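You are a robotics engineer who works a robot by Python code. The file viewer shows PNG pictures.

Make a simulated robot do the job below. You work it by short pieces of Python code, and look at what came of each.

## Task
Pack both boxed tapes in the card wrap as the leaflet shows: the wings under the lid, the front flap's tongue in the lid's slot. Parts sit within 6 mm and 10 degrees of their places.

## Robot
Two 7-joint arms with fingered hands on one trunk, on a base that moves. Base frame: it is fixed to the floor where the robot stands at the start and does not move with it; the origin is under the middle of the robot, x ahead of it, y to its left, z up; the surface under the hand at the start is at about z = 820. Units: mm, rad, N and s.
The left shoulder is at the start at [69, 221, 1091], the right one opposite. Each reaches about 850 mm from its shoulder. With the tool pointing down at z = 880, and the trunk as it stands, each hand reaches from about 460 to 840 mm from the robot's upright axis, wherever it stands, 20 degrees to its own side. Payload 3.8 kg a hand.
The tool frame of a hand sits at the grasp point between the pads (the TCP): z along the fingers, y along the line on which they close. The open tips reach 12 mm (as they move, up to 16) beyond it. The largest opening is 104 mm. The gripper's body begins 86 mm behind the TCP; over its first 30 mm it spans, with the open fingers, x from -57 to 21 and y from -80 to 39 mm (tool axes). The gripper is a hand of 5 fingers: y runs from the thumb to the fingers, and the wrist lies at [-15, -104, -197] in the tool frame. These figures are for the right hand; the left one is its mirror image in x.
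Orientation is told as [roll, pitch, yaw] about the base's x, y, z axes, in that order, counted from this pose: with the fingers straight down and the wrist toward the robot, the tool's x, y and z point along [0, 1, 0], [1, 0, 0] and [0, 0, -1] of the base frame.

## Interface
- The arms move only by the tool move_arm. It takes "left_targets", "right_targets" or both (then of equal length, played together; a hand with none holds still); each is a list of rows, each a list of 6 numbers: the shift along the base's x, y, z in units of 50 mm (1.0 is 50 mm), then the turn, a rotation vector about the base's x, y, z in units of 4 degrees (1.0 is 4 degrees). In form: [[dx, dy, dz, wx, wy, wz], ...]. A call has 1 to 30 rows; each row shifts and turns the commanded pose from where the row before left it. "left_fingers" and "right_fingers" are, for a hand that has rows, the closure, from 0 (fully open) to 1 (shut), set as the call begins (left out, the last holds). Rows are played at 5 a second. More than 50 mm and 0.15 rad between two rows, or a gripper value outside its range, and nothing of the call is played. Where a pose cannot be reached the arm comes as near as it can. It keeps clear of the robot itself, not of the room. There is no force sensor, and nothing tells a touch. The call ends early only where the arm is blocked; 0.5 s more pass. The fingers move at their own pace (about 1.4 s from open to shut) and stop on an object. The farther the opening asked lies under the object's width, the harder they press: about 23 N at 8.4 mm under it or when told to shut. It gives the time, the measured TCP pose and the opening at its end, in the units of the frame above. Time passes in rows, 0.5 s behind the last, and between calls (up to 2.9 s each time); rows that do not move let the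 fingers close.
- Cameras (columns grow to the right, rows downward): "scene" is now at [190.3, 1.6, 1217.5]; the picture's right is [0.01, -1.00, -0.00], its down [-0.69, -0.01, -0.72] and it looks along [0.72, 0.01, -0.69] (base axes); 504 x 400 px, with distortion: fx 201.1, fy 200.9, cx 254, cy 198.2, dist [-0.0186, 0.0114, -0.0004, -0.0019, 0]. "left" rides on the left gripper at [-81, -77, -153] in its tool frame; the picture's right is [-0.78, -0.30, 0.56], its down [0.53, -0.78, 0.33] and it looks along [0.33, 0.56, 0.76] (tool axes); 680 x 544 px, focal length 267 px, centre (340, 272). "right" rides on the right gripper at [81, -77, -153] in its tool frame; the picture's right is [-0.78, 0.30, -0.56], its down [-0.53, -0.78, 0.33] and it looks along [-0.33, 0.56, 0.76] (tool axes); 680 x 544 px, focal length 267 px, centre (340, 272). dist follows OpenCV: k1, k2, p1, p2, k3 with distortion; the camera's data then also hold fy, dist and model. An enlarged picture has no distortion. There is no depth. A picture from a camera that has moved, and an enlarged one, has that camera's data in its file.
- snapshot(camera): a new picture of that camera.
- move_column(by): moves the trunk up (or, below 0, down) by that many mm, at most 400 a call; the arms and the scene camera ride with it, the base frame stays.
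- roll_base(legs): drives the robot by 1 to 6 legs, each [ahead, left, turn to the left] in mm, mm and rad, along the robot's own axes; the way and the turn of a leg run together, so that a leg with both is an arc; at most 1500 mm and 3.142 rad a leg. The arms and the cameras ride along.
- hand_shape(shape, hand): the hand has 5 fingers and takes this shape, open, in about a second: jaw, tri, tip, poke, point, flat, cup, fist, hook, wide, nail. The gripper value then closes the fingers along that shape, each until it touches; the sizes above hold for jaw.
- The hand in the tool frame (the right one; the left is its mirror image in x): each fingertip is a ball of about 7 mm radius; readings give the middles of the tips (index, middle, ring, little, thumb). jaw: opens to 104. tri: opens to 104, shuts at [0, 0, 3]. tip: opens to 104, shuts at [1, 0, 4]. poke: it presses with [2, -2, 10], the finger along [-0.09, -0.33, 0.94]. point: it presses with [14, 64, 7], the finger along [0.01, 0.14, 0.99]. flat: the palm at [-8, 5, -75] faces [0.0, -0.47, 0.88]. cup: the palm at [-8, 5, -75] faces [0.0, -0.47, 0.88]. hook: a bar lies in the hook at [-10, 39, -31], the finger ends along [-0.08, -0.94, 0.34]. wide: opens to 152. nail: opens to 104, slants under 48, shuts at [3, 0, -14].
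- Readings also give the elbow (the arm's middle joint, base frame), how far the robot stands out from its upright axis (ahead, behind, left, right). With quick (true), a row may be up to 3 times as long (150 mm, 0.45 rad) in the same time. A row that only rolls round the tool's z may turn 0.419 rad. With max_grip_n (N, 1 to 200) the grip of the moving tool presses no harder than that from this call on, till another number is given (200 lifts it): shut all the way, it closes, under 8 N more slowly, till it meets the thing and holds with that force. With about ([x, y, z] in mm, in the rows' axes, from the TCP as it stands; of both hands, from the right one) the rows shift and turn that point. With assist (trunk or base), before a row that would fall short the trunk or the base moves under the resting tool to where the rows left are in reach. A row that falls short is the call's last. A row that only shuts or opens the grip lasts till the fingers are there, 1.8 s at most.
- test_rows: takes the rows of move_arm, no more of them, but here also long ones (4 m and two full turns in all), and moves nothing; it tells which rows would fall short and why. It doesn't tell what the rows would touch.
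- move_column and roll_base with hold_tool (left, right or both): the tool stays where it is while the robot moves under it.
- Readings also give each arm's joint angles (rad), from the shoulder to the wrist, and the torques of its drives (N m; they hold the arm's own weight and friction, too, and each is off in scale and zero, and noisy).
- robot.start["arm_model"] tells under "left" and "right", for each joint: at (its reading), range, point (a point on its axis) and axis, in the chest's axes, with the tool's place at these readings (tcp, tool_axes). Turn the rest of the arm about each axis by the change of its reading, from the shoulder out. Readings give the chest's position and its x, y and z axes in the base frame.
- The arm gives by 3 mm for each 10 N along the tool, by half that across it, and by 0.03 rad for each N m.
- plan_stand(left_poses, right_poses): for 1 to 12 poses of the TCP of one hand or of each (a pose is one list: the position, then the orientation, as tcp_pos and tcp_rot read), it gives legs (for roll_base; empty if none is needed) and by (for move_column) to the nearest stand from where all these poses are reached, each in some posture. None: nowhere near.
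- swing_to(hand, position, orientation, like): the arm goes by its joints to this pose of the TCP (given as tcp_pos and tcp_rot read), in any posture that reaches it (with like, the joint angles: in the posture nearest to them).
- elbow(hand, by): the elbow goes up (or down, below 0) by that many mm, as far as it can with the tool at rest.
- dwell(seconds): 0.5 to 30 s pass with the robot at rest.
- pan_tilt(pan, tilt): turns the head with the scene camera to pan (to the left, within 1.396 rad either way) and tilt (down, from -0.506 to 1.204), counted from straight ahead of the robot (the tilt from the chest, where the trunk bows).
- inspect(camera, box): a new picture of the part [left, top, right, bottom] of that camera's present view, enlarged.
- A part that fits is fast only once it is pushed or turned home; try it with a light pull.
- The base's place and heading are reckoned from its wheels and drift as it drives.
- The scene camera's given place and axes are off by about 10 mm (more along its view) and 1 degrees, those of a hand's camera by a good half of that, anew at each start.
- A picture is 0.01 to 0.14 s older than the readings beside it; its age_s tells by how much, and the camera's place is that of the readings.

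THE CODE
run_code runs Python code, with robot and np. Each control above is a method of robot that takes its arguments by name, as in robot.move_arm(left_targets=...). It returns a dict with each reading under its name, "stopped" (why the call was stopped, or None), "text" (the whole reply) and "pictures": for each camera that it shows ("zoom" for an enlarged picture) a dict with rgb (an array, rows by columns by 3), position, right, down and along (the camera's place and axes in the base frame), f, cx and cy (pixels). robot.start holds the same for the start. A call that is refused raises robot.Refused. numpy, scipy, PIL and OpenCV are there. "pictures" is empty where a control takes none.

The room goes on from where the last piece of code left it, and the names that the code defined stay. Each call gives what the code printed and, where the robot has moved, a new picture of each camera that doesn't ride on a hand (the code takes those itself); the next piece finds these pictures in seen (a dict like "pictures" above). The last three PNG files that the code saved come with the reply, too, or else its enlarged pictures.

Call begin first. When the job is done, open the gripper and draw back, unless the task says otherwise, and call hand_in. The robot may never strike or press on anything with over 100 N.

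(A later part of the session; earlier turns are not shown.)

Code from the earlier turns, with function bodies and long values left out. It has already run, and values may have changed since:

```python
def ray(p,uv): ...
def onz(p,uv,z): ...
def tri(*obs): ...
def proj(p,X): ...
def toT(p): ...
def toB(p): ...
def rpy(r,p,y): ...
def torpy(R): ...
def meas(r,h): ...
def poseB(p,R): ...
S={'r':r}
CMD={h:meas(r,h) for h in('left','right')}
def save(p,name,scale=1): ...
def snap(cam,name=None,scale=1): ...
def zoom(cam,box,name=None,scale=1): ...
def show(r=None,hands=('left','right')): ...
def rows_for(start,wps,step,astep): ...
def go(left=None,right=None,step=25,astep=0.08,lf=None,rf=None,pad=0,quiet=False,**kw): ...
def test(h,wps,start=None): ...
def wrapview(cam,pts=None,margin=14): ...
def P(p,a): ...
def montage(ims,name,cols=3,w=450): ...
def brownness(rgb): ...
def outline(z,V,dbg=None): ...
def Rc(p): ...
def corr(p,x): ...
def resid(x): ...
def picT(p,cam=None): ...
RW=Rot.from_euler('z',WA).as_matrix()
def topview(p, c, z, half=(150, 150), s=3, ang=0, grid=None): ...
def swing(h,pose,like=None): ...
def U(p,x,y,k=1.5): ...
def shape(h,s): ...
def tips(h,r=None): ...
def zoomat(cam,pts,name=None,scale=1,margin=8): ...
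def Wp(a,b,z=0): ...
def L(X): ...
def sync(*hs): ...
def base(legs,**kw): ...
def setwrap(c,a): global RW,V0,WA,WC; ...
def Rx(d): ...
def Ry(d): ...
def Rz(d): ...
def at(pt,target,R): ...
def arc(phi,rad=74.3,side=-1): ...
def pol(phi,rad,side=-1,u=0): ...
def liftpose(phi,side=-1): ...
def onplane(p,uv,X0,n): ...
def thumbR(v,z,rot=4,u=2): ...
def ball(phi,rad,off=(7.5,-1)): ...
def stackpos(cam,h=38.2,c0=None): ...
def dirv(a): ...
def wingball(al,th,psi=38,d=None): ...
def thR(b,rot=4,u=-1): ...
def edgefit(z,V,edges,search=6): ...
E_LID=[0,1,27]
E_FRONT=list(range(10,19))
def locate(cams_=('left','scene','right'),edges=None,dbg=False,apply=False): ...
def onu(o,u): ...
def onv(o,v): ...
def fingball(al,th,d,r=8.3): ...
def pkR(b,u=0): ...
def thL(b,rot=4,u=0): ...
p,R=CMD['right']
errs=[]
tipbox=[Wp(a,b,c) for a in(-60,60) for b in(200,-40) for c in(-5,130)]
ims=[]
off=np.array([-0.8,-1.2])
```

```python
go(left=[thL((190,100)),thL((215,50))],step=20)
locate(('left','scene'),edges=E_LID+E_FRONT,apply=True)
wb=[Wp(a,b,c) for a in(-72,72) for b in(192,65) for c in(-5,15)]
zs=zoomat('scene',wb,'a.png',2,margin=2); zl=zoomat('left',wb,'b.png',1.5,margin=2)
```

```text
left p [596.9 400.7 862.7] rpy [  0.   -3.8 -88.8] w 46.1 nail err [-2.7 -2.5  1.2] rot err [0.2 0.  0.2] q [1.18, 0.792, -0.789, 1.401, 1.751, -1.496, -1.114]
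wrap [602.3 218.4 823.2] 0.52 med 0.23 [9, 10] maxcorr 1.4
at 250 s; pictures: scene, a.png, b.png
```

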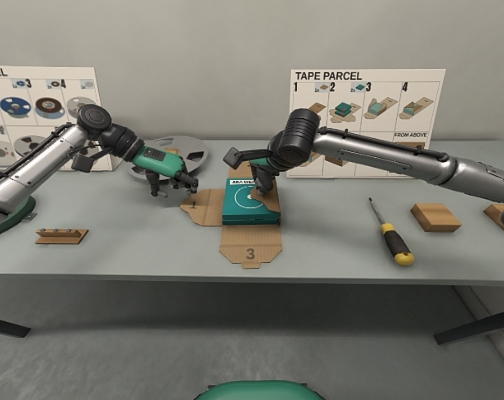

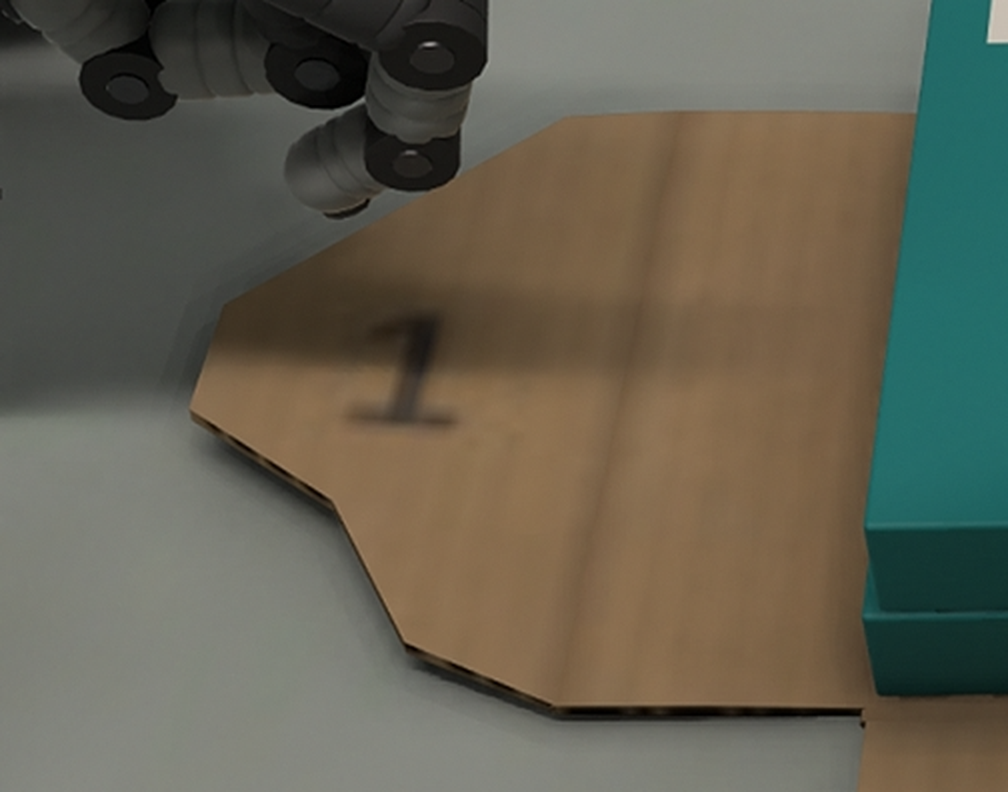

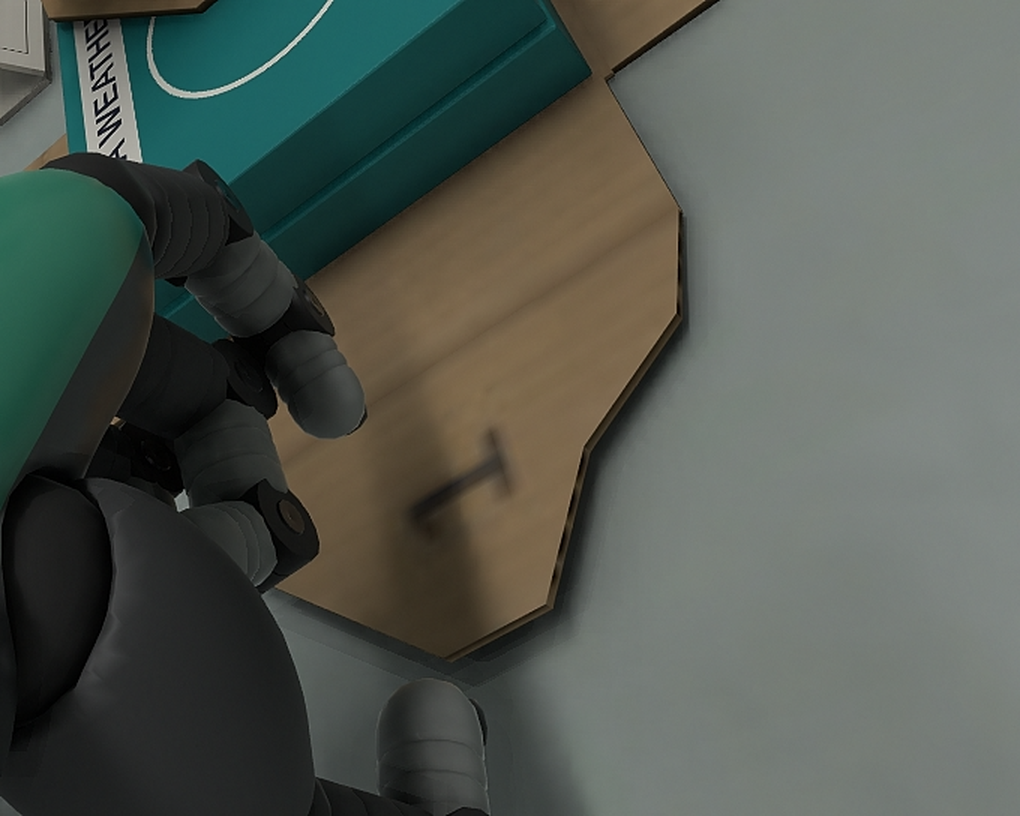

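```python
obs={'c1':[U(zs,862,709,2),U(zl,608,80)],'c2':[U(zs,556,706,2),U(zl,679,207)],'k':[U(zs,405,644,2),U(zl,676,314)],'k2':[U(zs,332,499,2),U(zl,583,449)],'tipn':[U(zs,191,409,2),U(zl,547,604)],'tipf':[U(zs,224,304,2),U(zl,446,657)]}
for k,o in obs.items():
    X,e=tri(*o);print(k,L(X),e)
sync('left')
go(left=[thL((204,20),u=1),thL((202,4),u=1),thL((196,4),u=1)],step=5,pad=1); print(L(tips('left'))[[0,4]].ravel())
go(left=thL((192,4.2),u=1),step=2,pad=1); print(L(tips('left'))[[0,4]].ravel())
tipbox=[Wp(a,b,c) for a in(-30,30) for b in(220,110) for c in(-5,50)]
ims=[zoomat('scene',tipbox,margin=2)]
go(left=[thL(b,u=1) for b in((191.5,8),(191,12),(190.3,16),(189.5,20),(188.5,24))],step=5,quiet=True); print(L(tips('left'))[[0,4]].ravel(),meas(S['r'],'left')[0]-CMD['left'][0])
ims.append(zoomat('scene',tipbox,margin=2)); montage(ims,'a.png',cols=2,w=680)
zl=zoomat('left',tipbox,'b.png',1.5,margin=2)
locate(('left','scene'),edges=E_LID+E_FRONT)
```

```text
c1 [-68.1  71.5  -2.6] [0.9 0.9]
c2 [-67.9 118.2   0.1] [0.3 0.3]
k [-57.2 142.9   2.9] [0.1 0.1]
k2 [-29.1 160.    5.1] [0.3 0.3]
tipn [-11.6 186.3   8.1] [0.5 0.5]
tipf [ 11.8 186.4   8.7] [0.6 0.6]
left p [604.1 384.  815.4] rpy [  0.1  -4.2 -89.4] w 46.4 nail err [1.5 1.7 0. ] rot err [-0.2 -0.1  0. ] q [1.141, 0.737, -0.838, 1.339, 1.723, -1.422, -1.176]
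[  1.8 136.9   8.1   2.1 196.9   4.3]
left p [605.  378.5 816.6] rpy [  0.   -4.1 -89.3] w 46.9 nail err [2.3 0.1 1. ] rot err [-0.1 -0.   0.2] q [1.143, 0.731, -0.84, 1.342, 1.717, -1.419, -1.168]
[  2.7 131.3   9.2   2.6 193.2   5.7]
[  2.3 129.   26.9   1.5 189.9  24.2] [ 1.9  1.3 -1.2]
wrap [602.5 218.9 823.1] 0.53 med 0.19 [9, 10] maxcorr 1.8
at 256 s; pictures: scene, a.png, b.png
```

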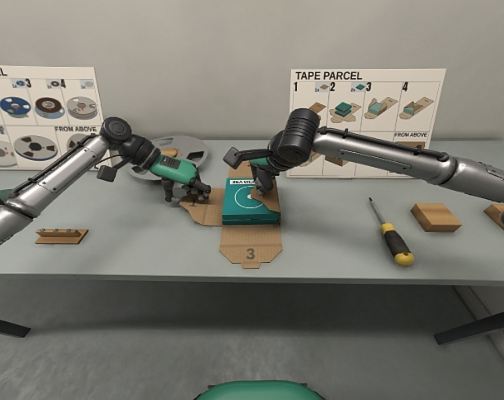

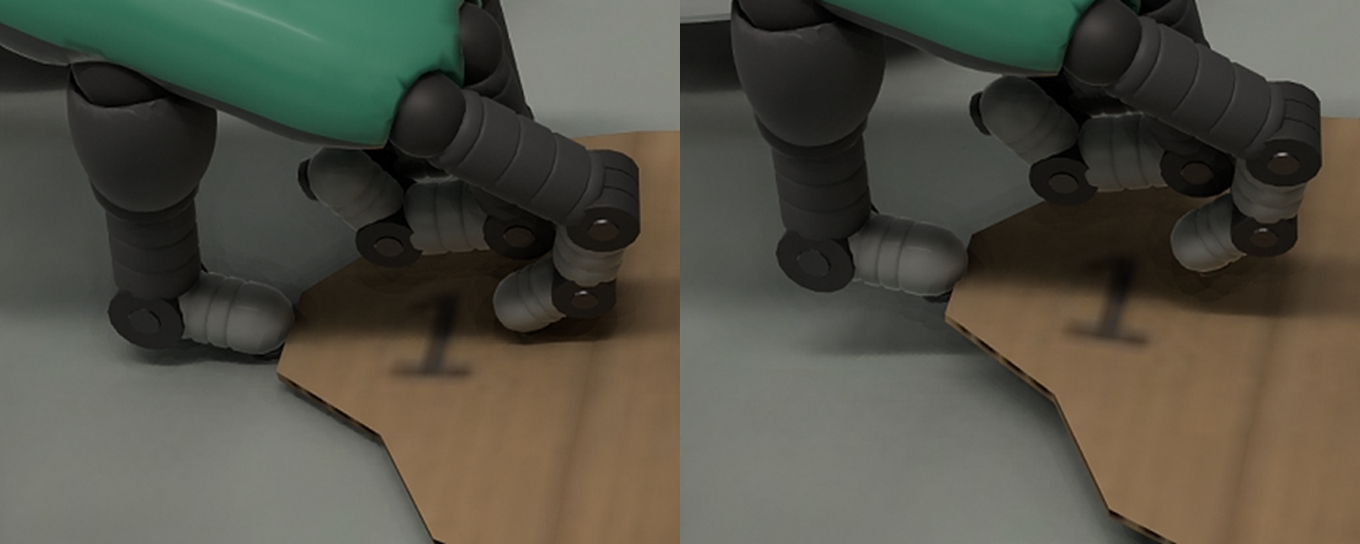

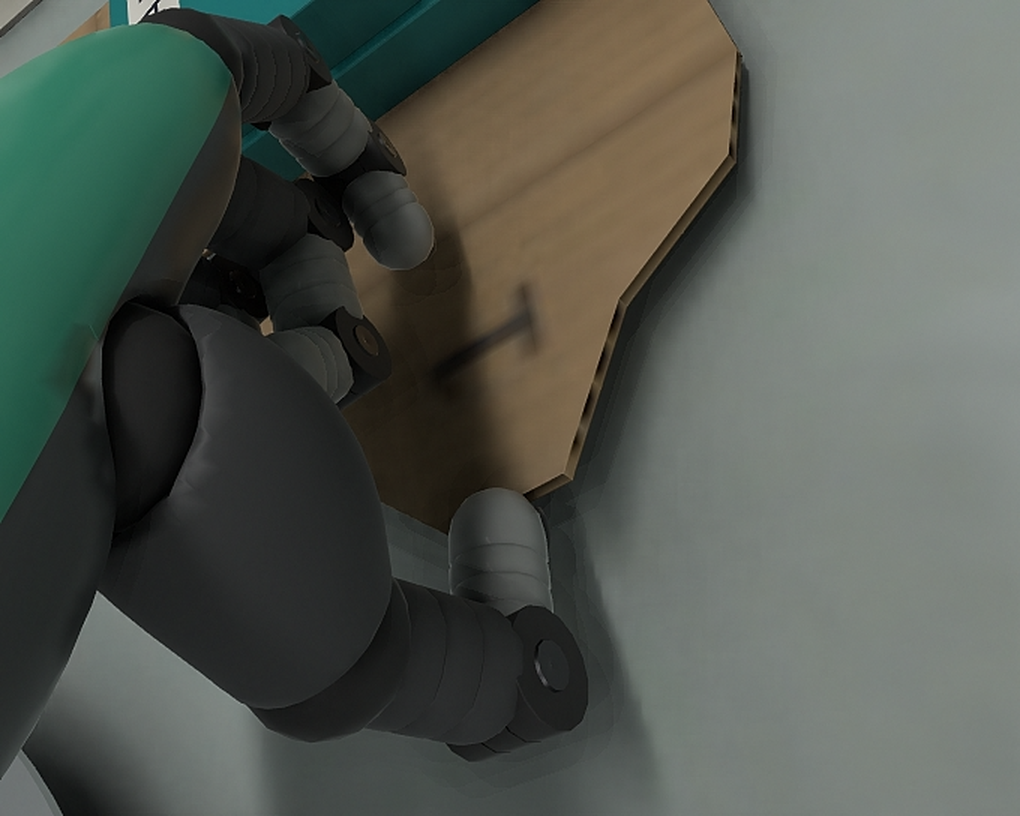

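```python
tipbox=[Wp(a,b,c) for a in(-50,50) for b in(210,50) for c in(-5,110)]
ims=[]
off=np.array([-2.2,-0.3])
for seq in (((6,18),(7.5,23),(9,28),(11,34)),((13,40),(16,47),(19,54))):
    go(left=[thL(wingball(*x,psi=38)+off,u=0,rot=4+(x[1]-15)*0.15) for x in seq],step=4,quiet=True); print(L(tips('left'))[[0,4]].ravel(),meas(S['r'],'left')[0]-CMD['left'][0])
    ims.append(zoomat('scene',tipbox,margin=2)); locate(('left','scene'),edges=E_LID+E_FRONT)
montage(ims,'a.png',cols=2,w=680)
```

```text
[  3.3 120.1  58.5   4.  179.9  52. ] [4.  2.3 0.7]
wrap [602.8 218.2 823.4] 0.51 med 0.2 [9, 10] maxcorr 0.8
[  1.9 103.   84.3   2.8 162.4  75.1] [ 2.6  3.2 -0.1]
wrap [601.6 218.1 823.4] 0.48 med 0.17 [9, 10] maxcorr 0.3
at 260 s; pictures: scene, a.png
```

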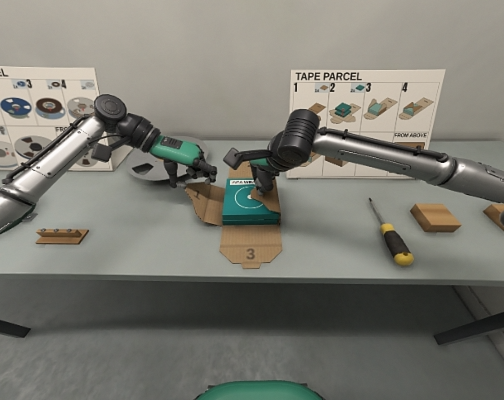

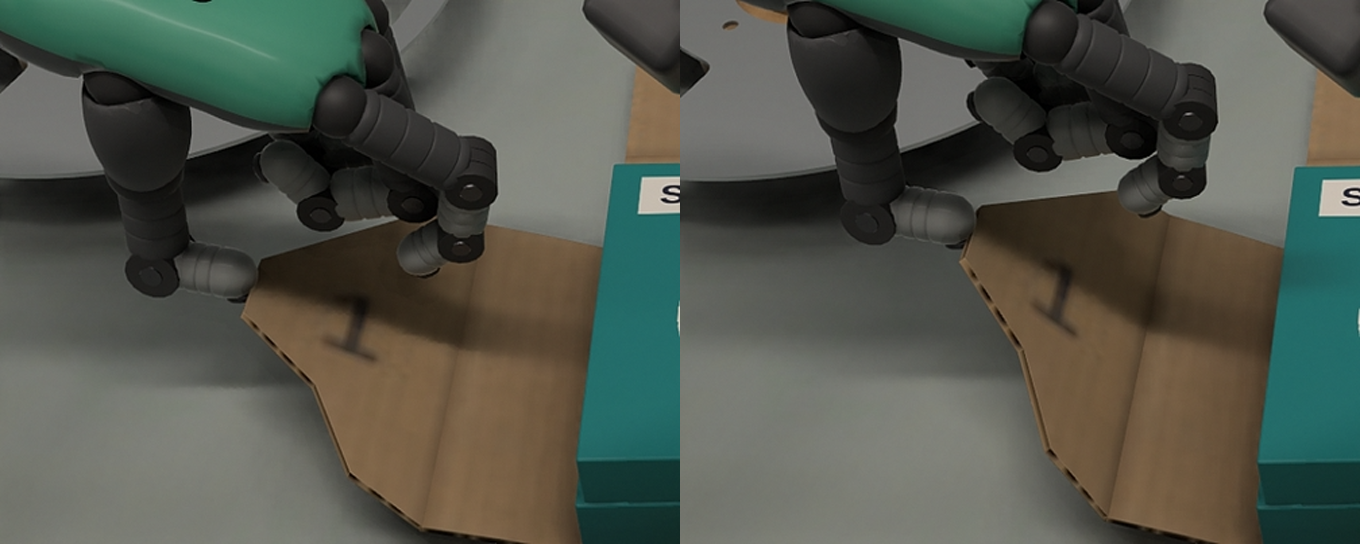

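```python
tipbox=[Wp(a,b,c) for a in(-60,60) for b in(190,-30) for c in(-5,130)]
ims=[]
off=np.array([-3,-1.0])
for seq in (((22,61),(26,69),(30,77)),((35,86),(40,95),(44,103))):
    go(left=[thL(wingball(*x,psi=36)+off,u=-1,rot=10) for x in seq],step=4,quiet=True); print(L(tips('left'))[[0,4]].ravel(),meas(S['r'],'left')[0]-CMD['left'][0])
    ims.append(zoomat('scene',tipbox,margin=2))
montage(ims,'a.png',cols=2,w=680); zl=zoomat('left',tipbox,'b.png',1.5,margin=2)
```

```text
[  1.2  73.  103.3   2.3 132.3  93.5] [ 3.1  2.4 -0.3]
[  0.6  34.6 112.2   1.6  93.9 102.4] [ 2.4  2.  -0.6]
at 265 s; pictures: scene, a.png, b.png
```

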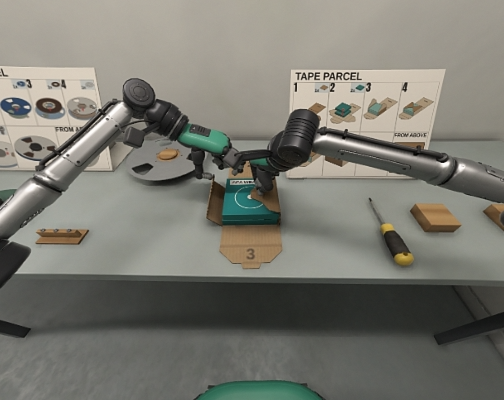

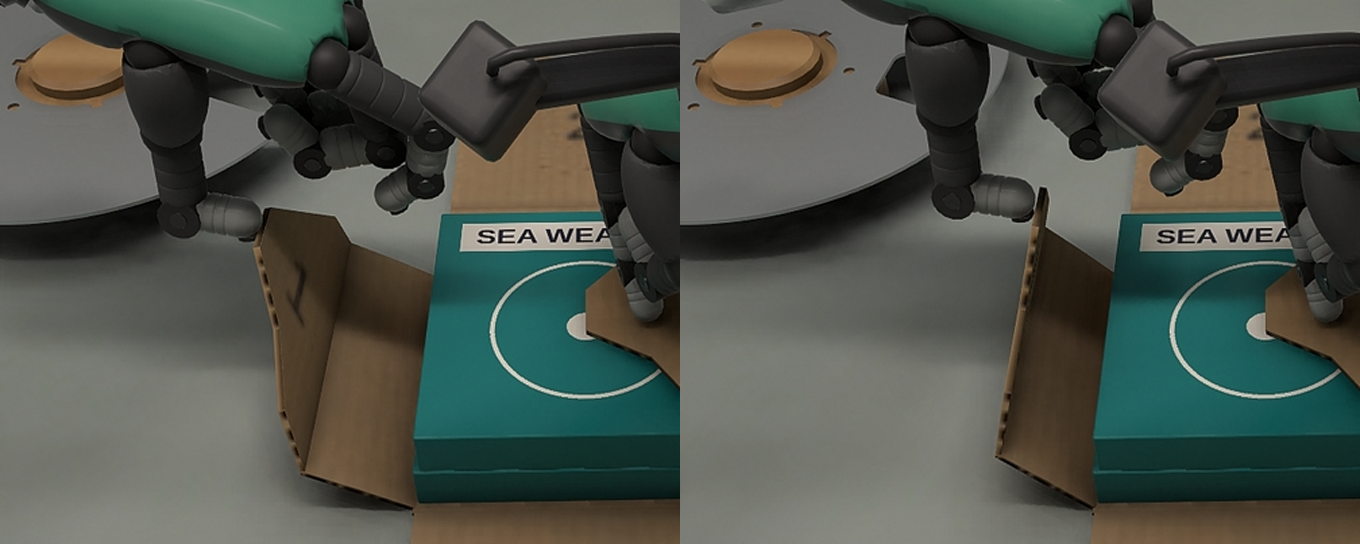

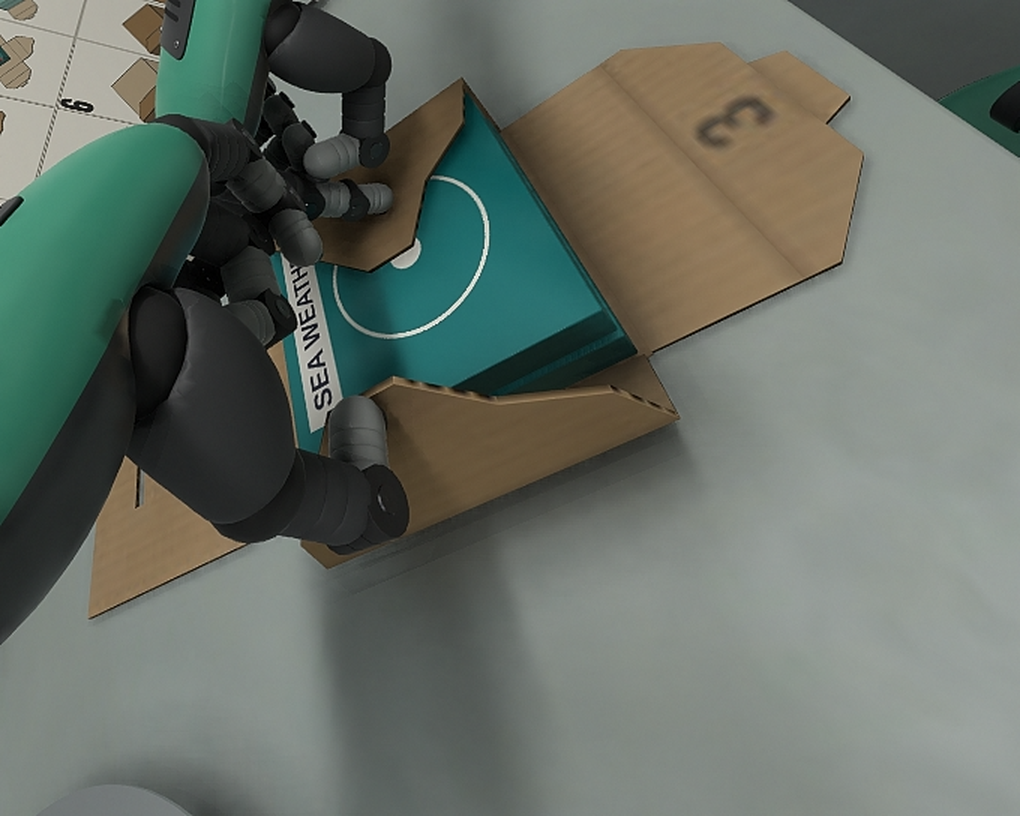

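```python
go(left=[thL(wingball(48,108,d=60)+[-2,0],u=-1,rot=10)],step=3,quiet=True)
Rr=CMD['right'][1]
go(right=[pkR(fingball(*x)) for x in [(88,178,45),(84,168,46),(79,157,47),(72,140,48),(62,120,50)]],step=5,quiet=True)
go(right=[pkR(np.array([110.,120.])),P(Wp(-40,-190,160),(0,0,55))],step=20)
locate(('left','scene','right'),edges=E_LID+E_FRONT,apply=True)
tipbox=[Wp(a,b,c) for a in(-75,75) for b in(-110,110) for c in(-5,110)]
zs=zoomat('scene',tipbox,'a.png',2,margin=2); zr=zoomat('right',tipbox,'b.png',1.5,margin=2); print(stackpos('scene'))
```

```text
right p [563.1  27.2 982.4] rpy [-0.  -0.2 54.9] w 0.0 poke err [-1.  -0.9 -0.8] rot err [ 0.1 -0.1 -0.1] q [1.621, 1.089, -1.145, 1.876, 1.703, -1.23, -0.178]
wrap [602.5 216.9 823.4] 0.56 med 0.24 [10, 11, 11] maxcorr 1.9
(array([596.4, 217.4]), (array([654.5, 228.2]), 0.31))
at 273 s; pictures: scene, a.png, b.png
```

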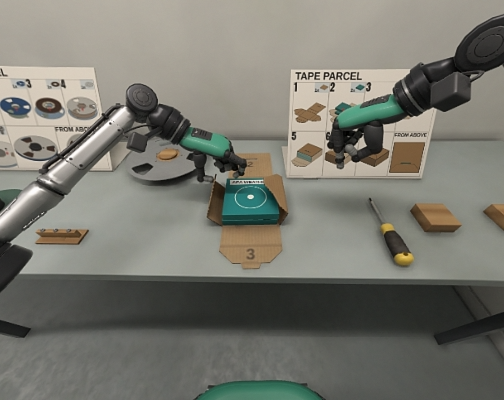

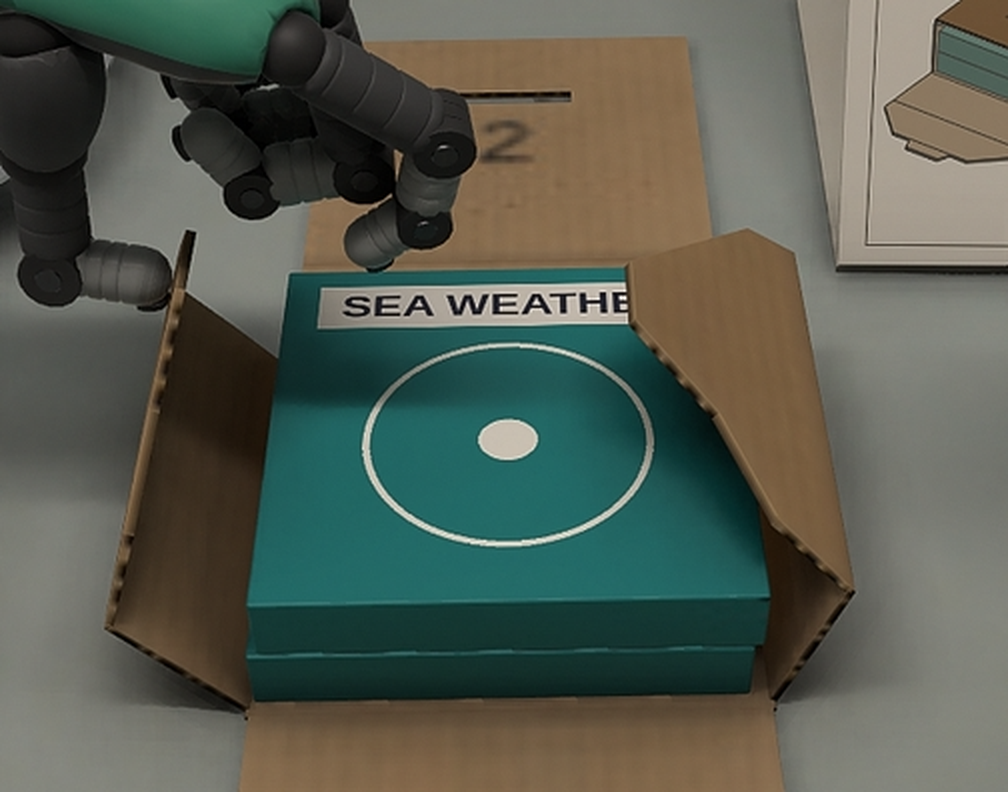

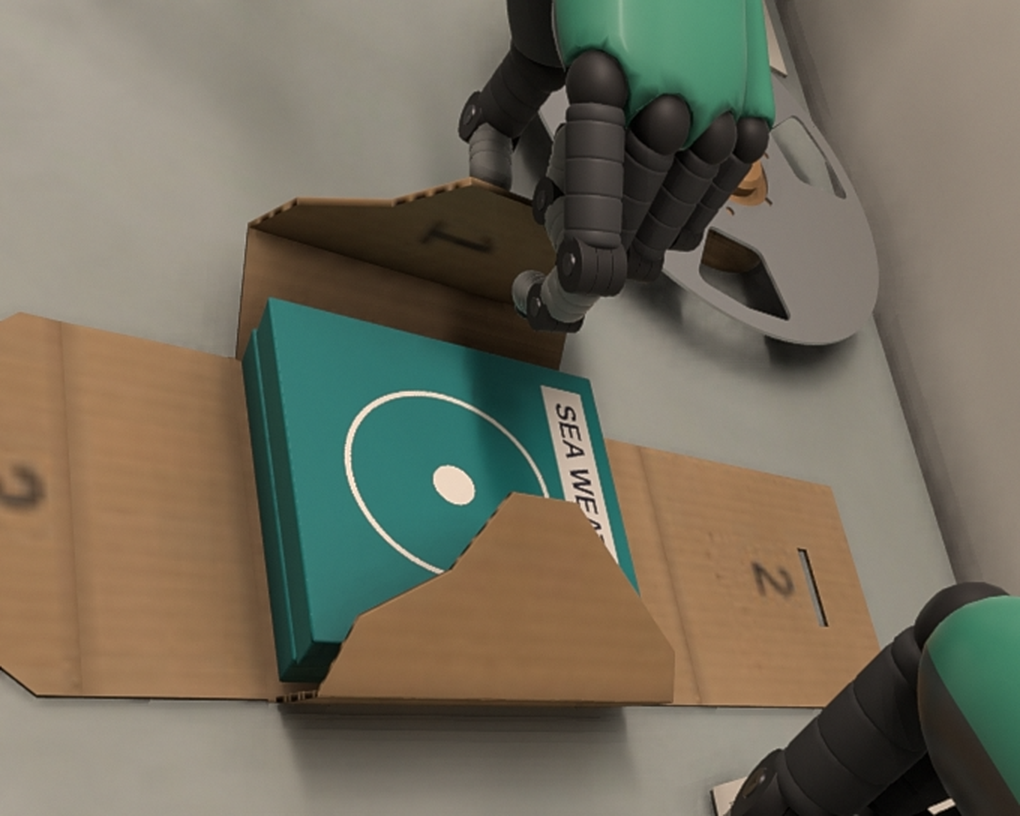

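```python
go(left=[thL(wingball(*x[:2],d=x[2])+[-1,0],u=-1,rot=15) for x in [(54,118,59),(62,129,58),(66,134,58)]],step=4,quiet=True); print(L(tips('left'))[[0,4]].ravel())
ims=[zoomat('scene',tipbox,margin=2)]
go(left=[thL(b,u=-1,rot=25) for b in [(75,97),(95,100),(112,102),(122,110),(125,150)]],step=5,quiet=True); print(L(tips('left'))[[0,4]].ravel())
ims.append(zoomat('scene',tipbox,margin=2)); montage(ims,'a.png',cols=2,w=680)
go(left=P(Wp(-10,160,160),(0,0,-25)),step=20,astep=0.1)
shape('left','poke'); go(left=CMD['left'],pad=6); sync('left'); print(S['r']['left_fingertips'])
locate(('left','scene','right'),edges=E_LID+E_FRONT,apply=True)
zs=zoomat('scene',tipbox,'b.png',2,margin=2)
```

```text
[  1.   -0.7 105.7   0.9  57.5  90. ]
[  0.7  71.2 175.    0.8 125.7 149.2]
left p [594.2 377.4 982.3] rpy [ -0.3   0.1 -25. ] w 46.8 nail err [ 3.3  0.6 -1.1] rot err [-0.2  0.2  0. ] q [1.401, 0.944, -0.867, 1.918, 1.234, -1.417, 0.396]
left poke 0.2 [[-2.0, 3.8, 4.0], [8.9, -4.0, -41.6], [25.5, -7.3, -52.3], [38.9, -9.2, -57.5], [-12.1, -0.6, -38.0]]
left p [594.3 377.2 982.6] rpy [ -0.1   0.1 -25.2] w 0.2 poke err [ 3.4  0.4 -0.8] rot err [-0.1  0.2 -0.2] q [1.401, 0.944, -0.867, 1.916, 1.236, -1.417, 0.393]
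[[-2.4, 1.0, 2.6], [8.6, -4.2, -46.8], [24.3, -6.9, -55.0], [37.6, -8.4, -62.2], [-6.0, -3.1, -40.9]]
wrap [602.2 216.7 823.3] 0.5 med 0.26 [6, 12, 10] maxcorr 1.3
at 287 s; pictures: scene, a.png, b.png
```

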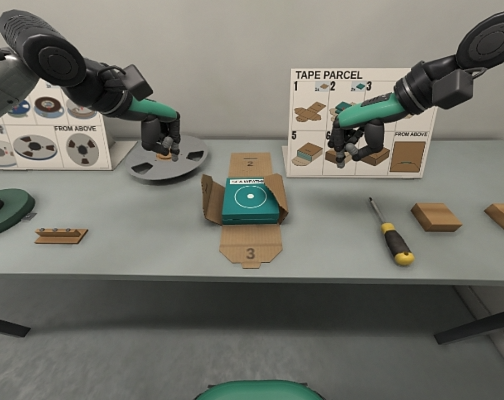

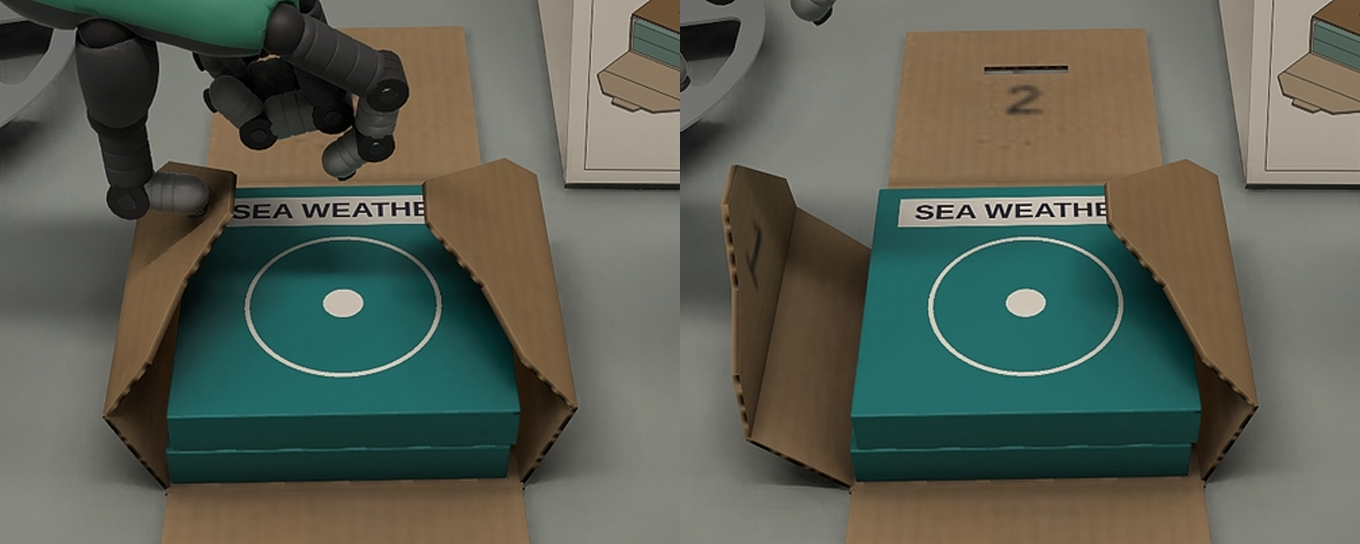

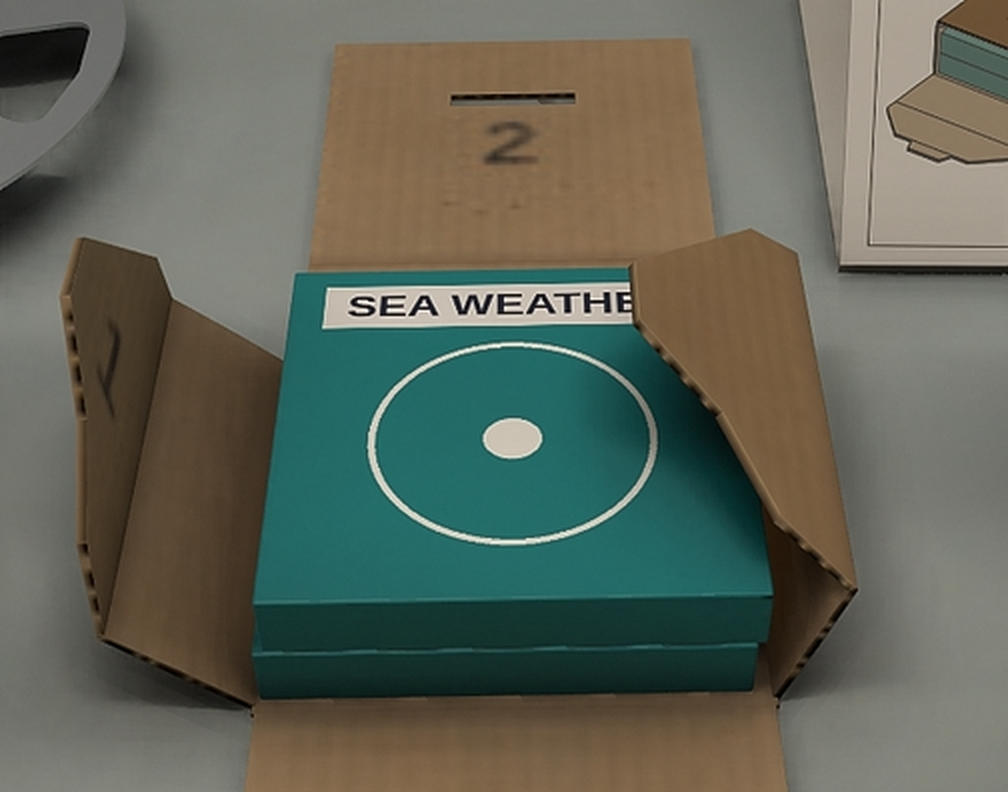

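```python
print(onu(U(zs,251,707,2),-68.3),onu(U(zs,103,637,2),-68.3),onu(U(zs,66,292,2),-12))
print(onu(U(zs,778,696,2),-68.3),onu(U(zs,854,590,2),-68.3),onu(U(zs,635,321,2),-12))
PK_L=np.array([-2.2,0.8,2.8]); Rl=RW@rpy(0,0,-20)
def pkL(b,u=0): return at(PK_L,Wp(u,b[0],b[1]),Rl)
go(left=[pkL((135,130)),pkL((130,82))],step=15,quiet=True)
tipbox=[Wp(a,b,c) for a in(-75,75) for b in(-100,110) for c in(-5,100)]
ims=[]
for seq in ([(40,88,52),(50,104,52),(58,118,51),(66,131,50),(74,145,48)],[(79,157,47),(84,168,46)],[(88,178,45)]):
    go(left=[pkL(fingball(*x)) for x in seq],step=4,quiet=True); print(L(tips('left'))[0])
    ims.append(zoomat('scene',tipbox,margin=2))
montage(ims,'a.png',cols=2,w=680)
```

```text
[-68.3  72.7  -1. ] [-68.3 107.3  29.8] [-12.  113.   99.1]
[-68.3 -70.5  -0.1] [-68.3 -86.3  43.3] [-12.  -32.2  86.2]
[-11.3  51.4  82.1]
[-10.8  34.3  67.5]
[-7.7 30.5 60.4]
at 296 s; pictures: scene, a.png
```

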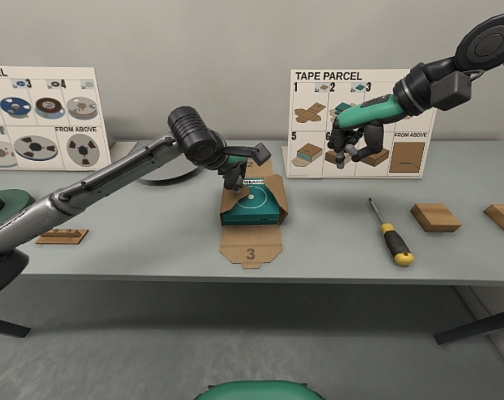

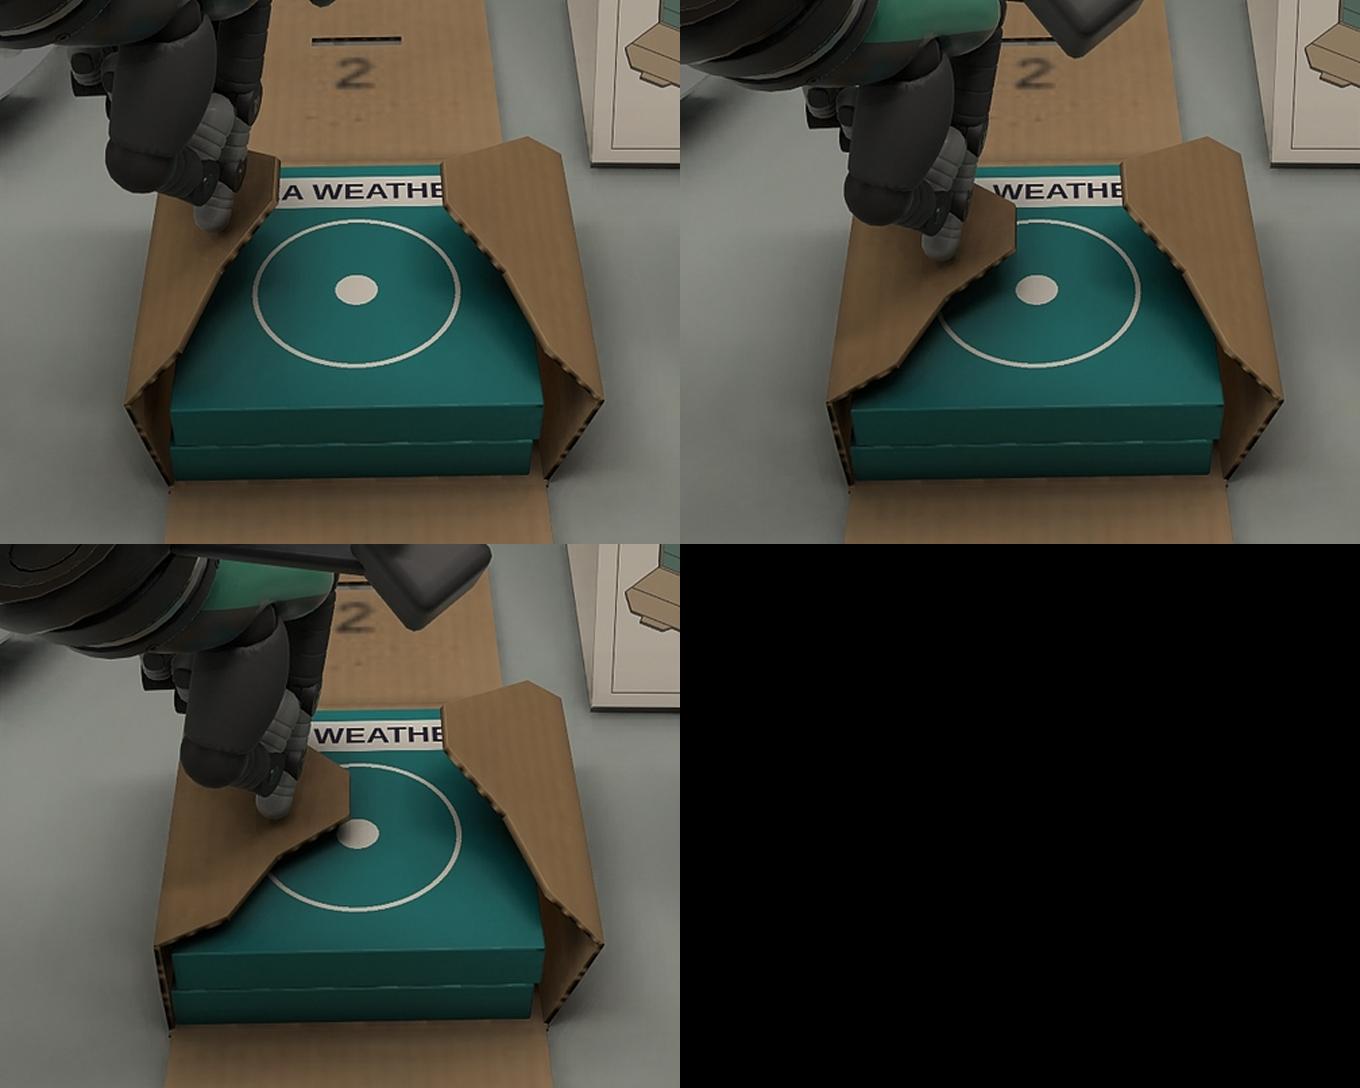

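```python
show(); print(S['r']['left_fingertips'],S['r']['right_fingertips']); print(S['r']['text'])
zl=zoomat('left',tipbox,'a.png',1.5,margin=2); zr=zoomat('right',tipbox,'b.png',1.5,margin=2)
```

```text
left p [601.2 248.4 882.6] rpy [ -0.2  -0.1 -19.5] w 0.2 poke err [-0.7  1.7  0.5] rot err [-0.2  0.   0. ] q [1.311, 0.614, -1.087, 1.871, 0.819, -1.384, 0.747]
right p [563.2  27.3 982.7] rpy [ 0.1 -0.1 54.8] w 0.0 poke err [-0.9 -0.8 -0.5] rot err [ 0.1  0.1 -0.2] q [1.651, 1.093, -1.178, 1.874, 1.714, -1.22, -0.178]
[[-3.6, -6.1, -1.1], [8.6, -4.2, -46.8], [24.3, -6.9, -55.0], [37.6, -8.4, -62.2], [-6.0, -3.1, -40.9]] [[1.7, 0.8, 2.8], [-9.1, -3.0, -47.2], [-24.5, -6.4, -54.9], [-36.7, -8.3, -61.7], [6.2, -2.6, -41.3]]
time_s: 296.5
left_tcp_pos: [739.3, 471.3, 882.6]
left_tcp_rot: [-0.003, -0.001, -0.584]
left_gripper_width: 0.2
left_shape: poke
left_fingertips: [[-3.6, -6.1, -1.1], [8.6, -4.2, -46.8], [24.3, -6.9, -55.0], [37.6, -8.4, -62.2], [-6.0, -3.1, -40.9]]
left_joint angles: [1.311, 0.614, -1.087, 1.871, 0.819, -1.384, 0.747]
left_joint torques: [13.14, -0.76, 7.31, 1.98, -0.33, 0.67, -0.12]
left_elbow: [563.7, 847.0, 996.7]
right_tcp_pos: [649.0, 265.9, 982.7]
right_tcp_rot: [0.002, -0.001, 0.712]
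right_gripper_width: 0.0
right_shape: poke
right_fingertips: [[1.7, 0.8, 2.8], [-9.1, -3.0, -47.2], [-24.5, -6.4, -54.9], [-36.7, -8.3, -61.7], [6.2, -2.6, -41.3]]
right_joint angles: [1.651, 1.093, -1.178, 1.874, 1.714, -1.22, -0.178]
right_joint torques: [13.14, 0.81, 7.65, 0.71, 0.37, 0.97, -0.17]
right_elbow: [298.1, 49.5, 1086.4]
left joints allow a turn about the tool's z of: [2.443, -2.793]
trunk travel left (down, up): [-178.0, 279.0]
robot x, y, heading: [187.2, 557.3, -0.239]
stands out: [606.0, 352.0, 442.0, 541.0]
chest position: [212.6, 551.9, 1103.8]
chest axes: [[0.9522, -0.23, -0.2011], [0.2348, 0.9721, -0.0001], [0.1955, -0.0472, 0.9796]]
head pan, tilt: [0.0, 0.6]
at 296 s; pictures: a.png, b.png
```

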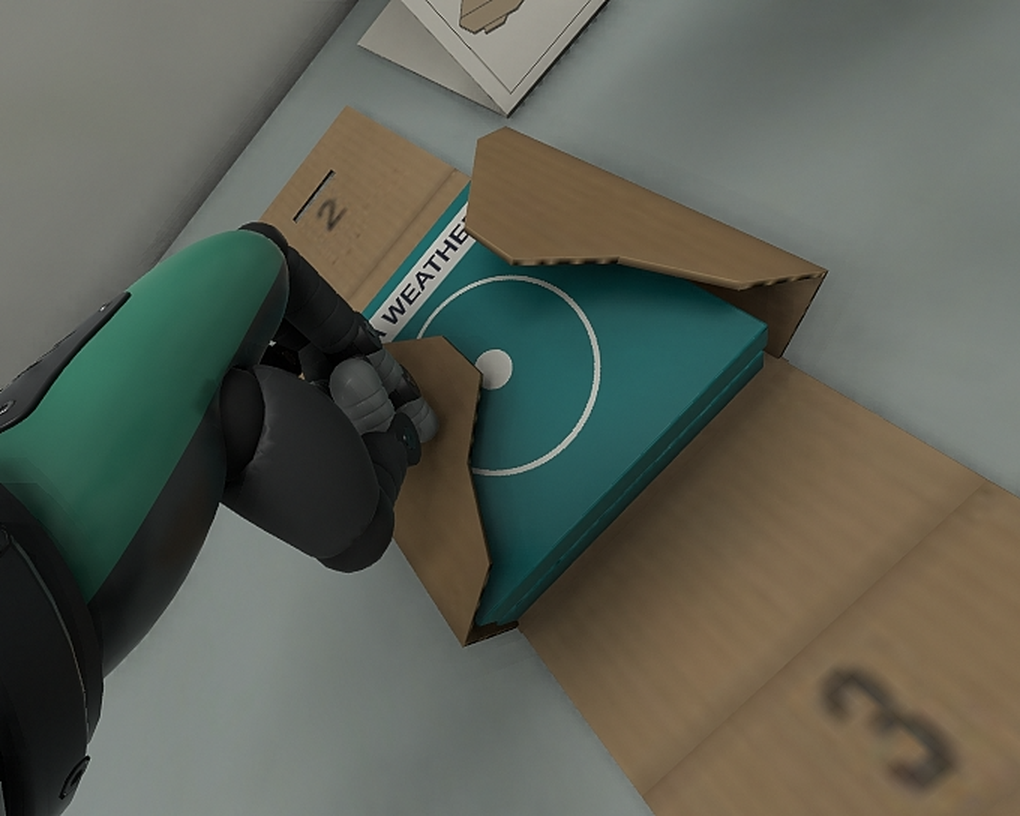

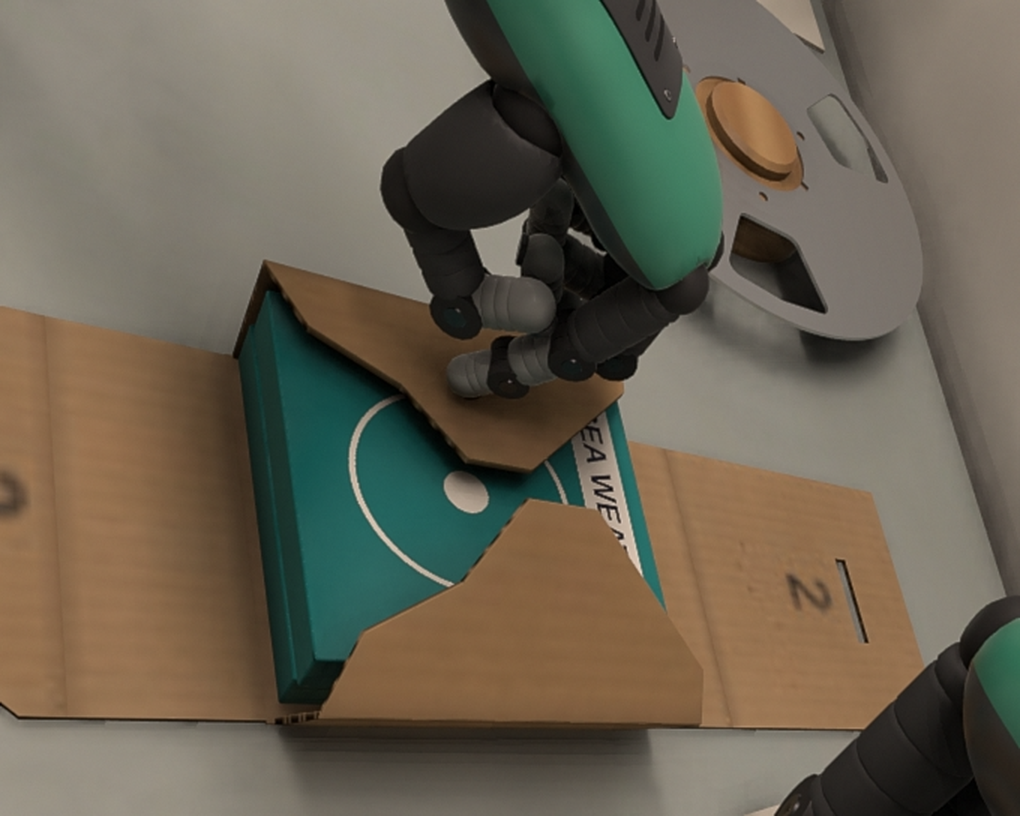

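```python
go(left=CMD['left'],pad=3,max_grip_n=200,quiet=True); print(S['r']['left_fingertips'][0],L(tips('left'))[0])
PK_L2=np.array(S['r']['left_fingertips'][0])
b=L(tips('left'))[0]
ims=[]
for tgt in ((27,54),(24.5,49)):
    go(left=at(PK_L2,Wp(b[0],tgt[0]-1.5,tgt[1]),Rl),step=3,pad=1,quiet=True); print(L(tips('left'))[0],S['r']['left_fingertips'][0],meas(S['r'],'left')[0]-CMD['left'][0])
    ims.append(zoomat('scene',tipbox,margin=2))
montage(ims,'a.png',cols=2,w=680)
```

```text
[-4.0, -6.5, -0.1] [-8.2 30.  59.6]
[-7.6 27.  54.8] [-3.1, -5.4, 0.3] [-0.7  1.   1.2]
[-6.7 25.3 52.1] [-3.5, -6.0, 0.2] [0.9 2.  3.4]
at 299 s; pictures: scene, a.png
```

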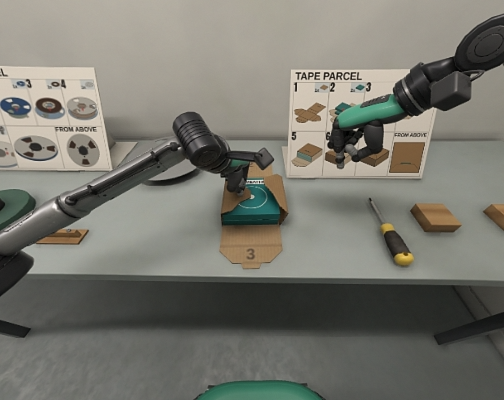

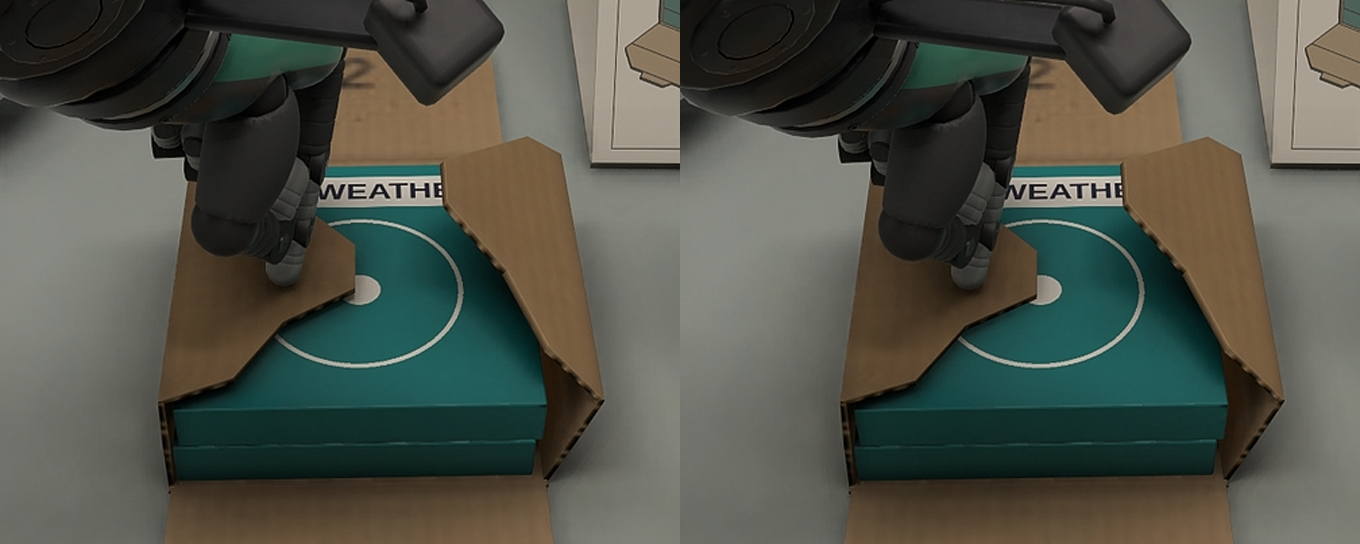

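```python
IX_R=np.array([0.5,30.3,-14.3])
Rlid=RW@Ry(6)@rpy(0,0,0)
ps_=[at(IX_R,Wp(275,0,4),Rlid),at(IX_R,Wp(200,0,140),Rlid),at(IX_R,Wp(60,0,190),Rlid)]
print(test('right',ps_))
r=robot.plan_stand(right_poses=[poseB(*p) for p in ps_],left_poses=[poseB(*CMD['left'])]*3); print(r['text'])
wp=P((440,-60,980),(0,0,115)); print(test('right',wp))
go(right=wp,step=25,astep=0.1)
pr=snap('right','a.png',1.5)
```

```text
right hand would fall short: row 1, 2 (row 1: the arm is stretched; short by 70.0 mm and 0.175 rad; another posture of the arm reaches the last pose; with assist the robot looks for a place from which the rows are in reach)
right fingertips at the last pose, as now bent (base frame): [[762.0, 435.0, 1000.0], [760.0, 424.0, 1050.0], [754.0, 409.0, 1058.0], [750.0, 397.0, 1065.0], [763.0, 438.0, 1044.0]]
legs: [[150.0, 75.0, 0.0]]
by: -100.0
every row is in reach
right fingertips at the last pose, as now bent (base frame): [[507.0, 211.0, 978.0], [518.0, 209.0, 1028.0], [535.0, 208.0, 1036.0], [547.0, 210.0, 1043.0], [504.0, 206.0, 1022.0]]
right p [438.1 -58.9 980.5] rpy [ -0.2  -0.3 114.9] w 0.0 poke err [-1.9  1.1  0.5] rot err [ 0.3 -0.  -0.1] q [1.497, 1.297, -1.019, 1.887, 2.239, -1.717, -1.283]
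at 302 s; pictures: scene, a.png
```

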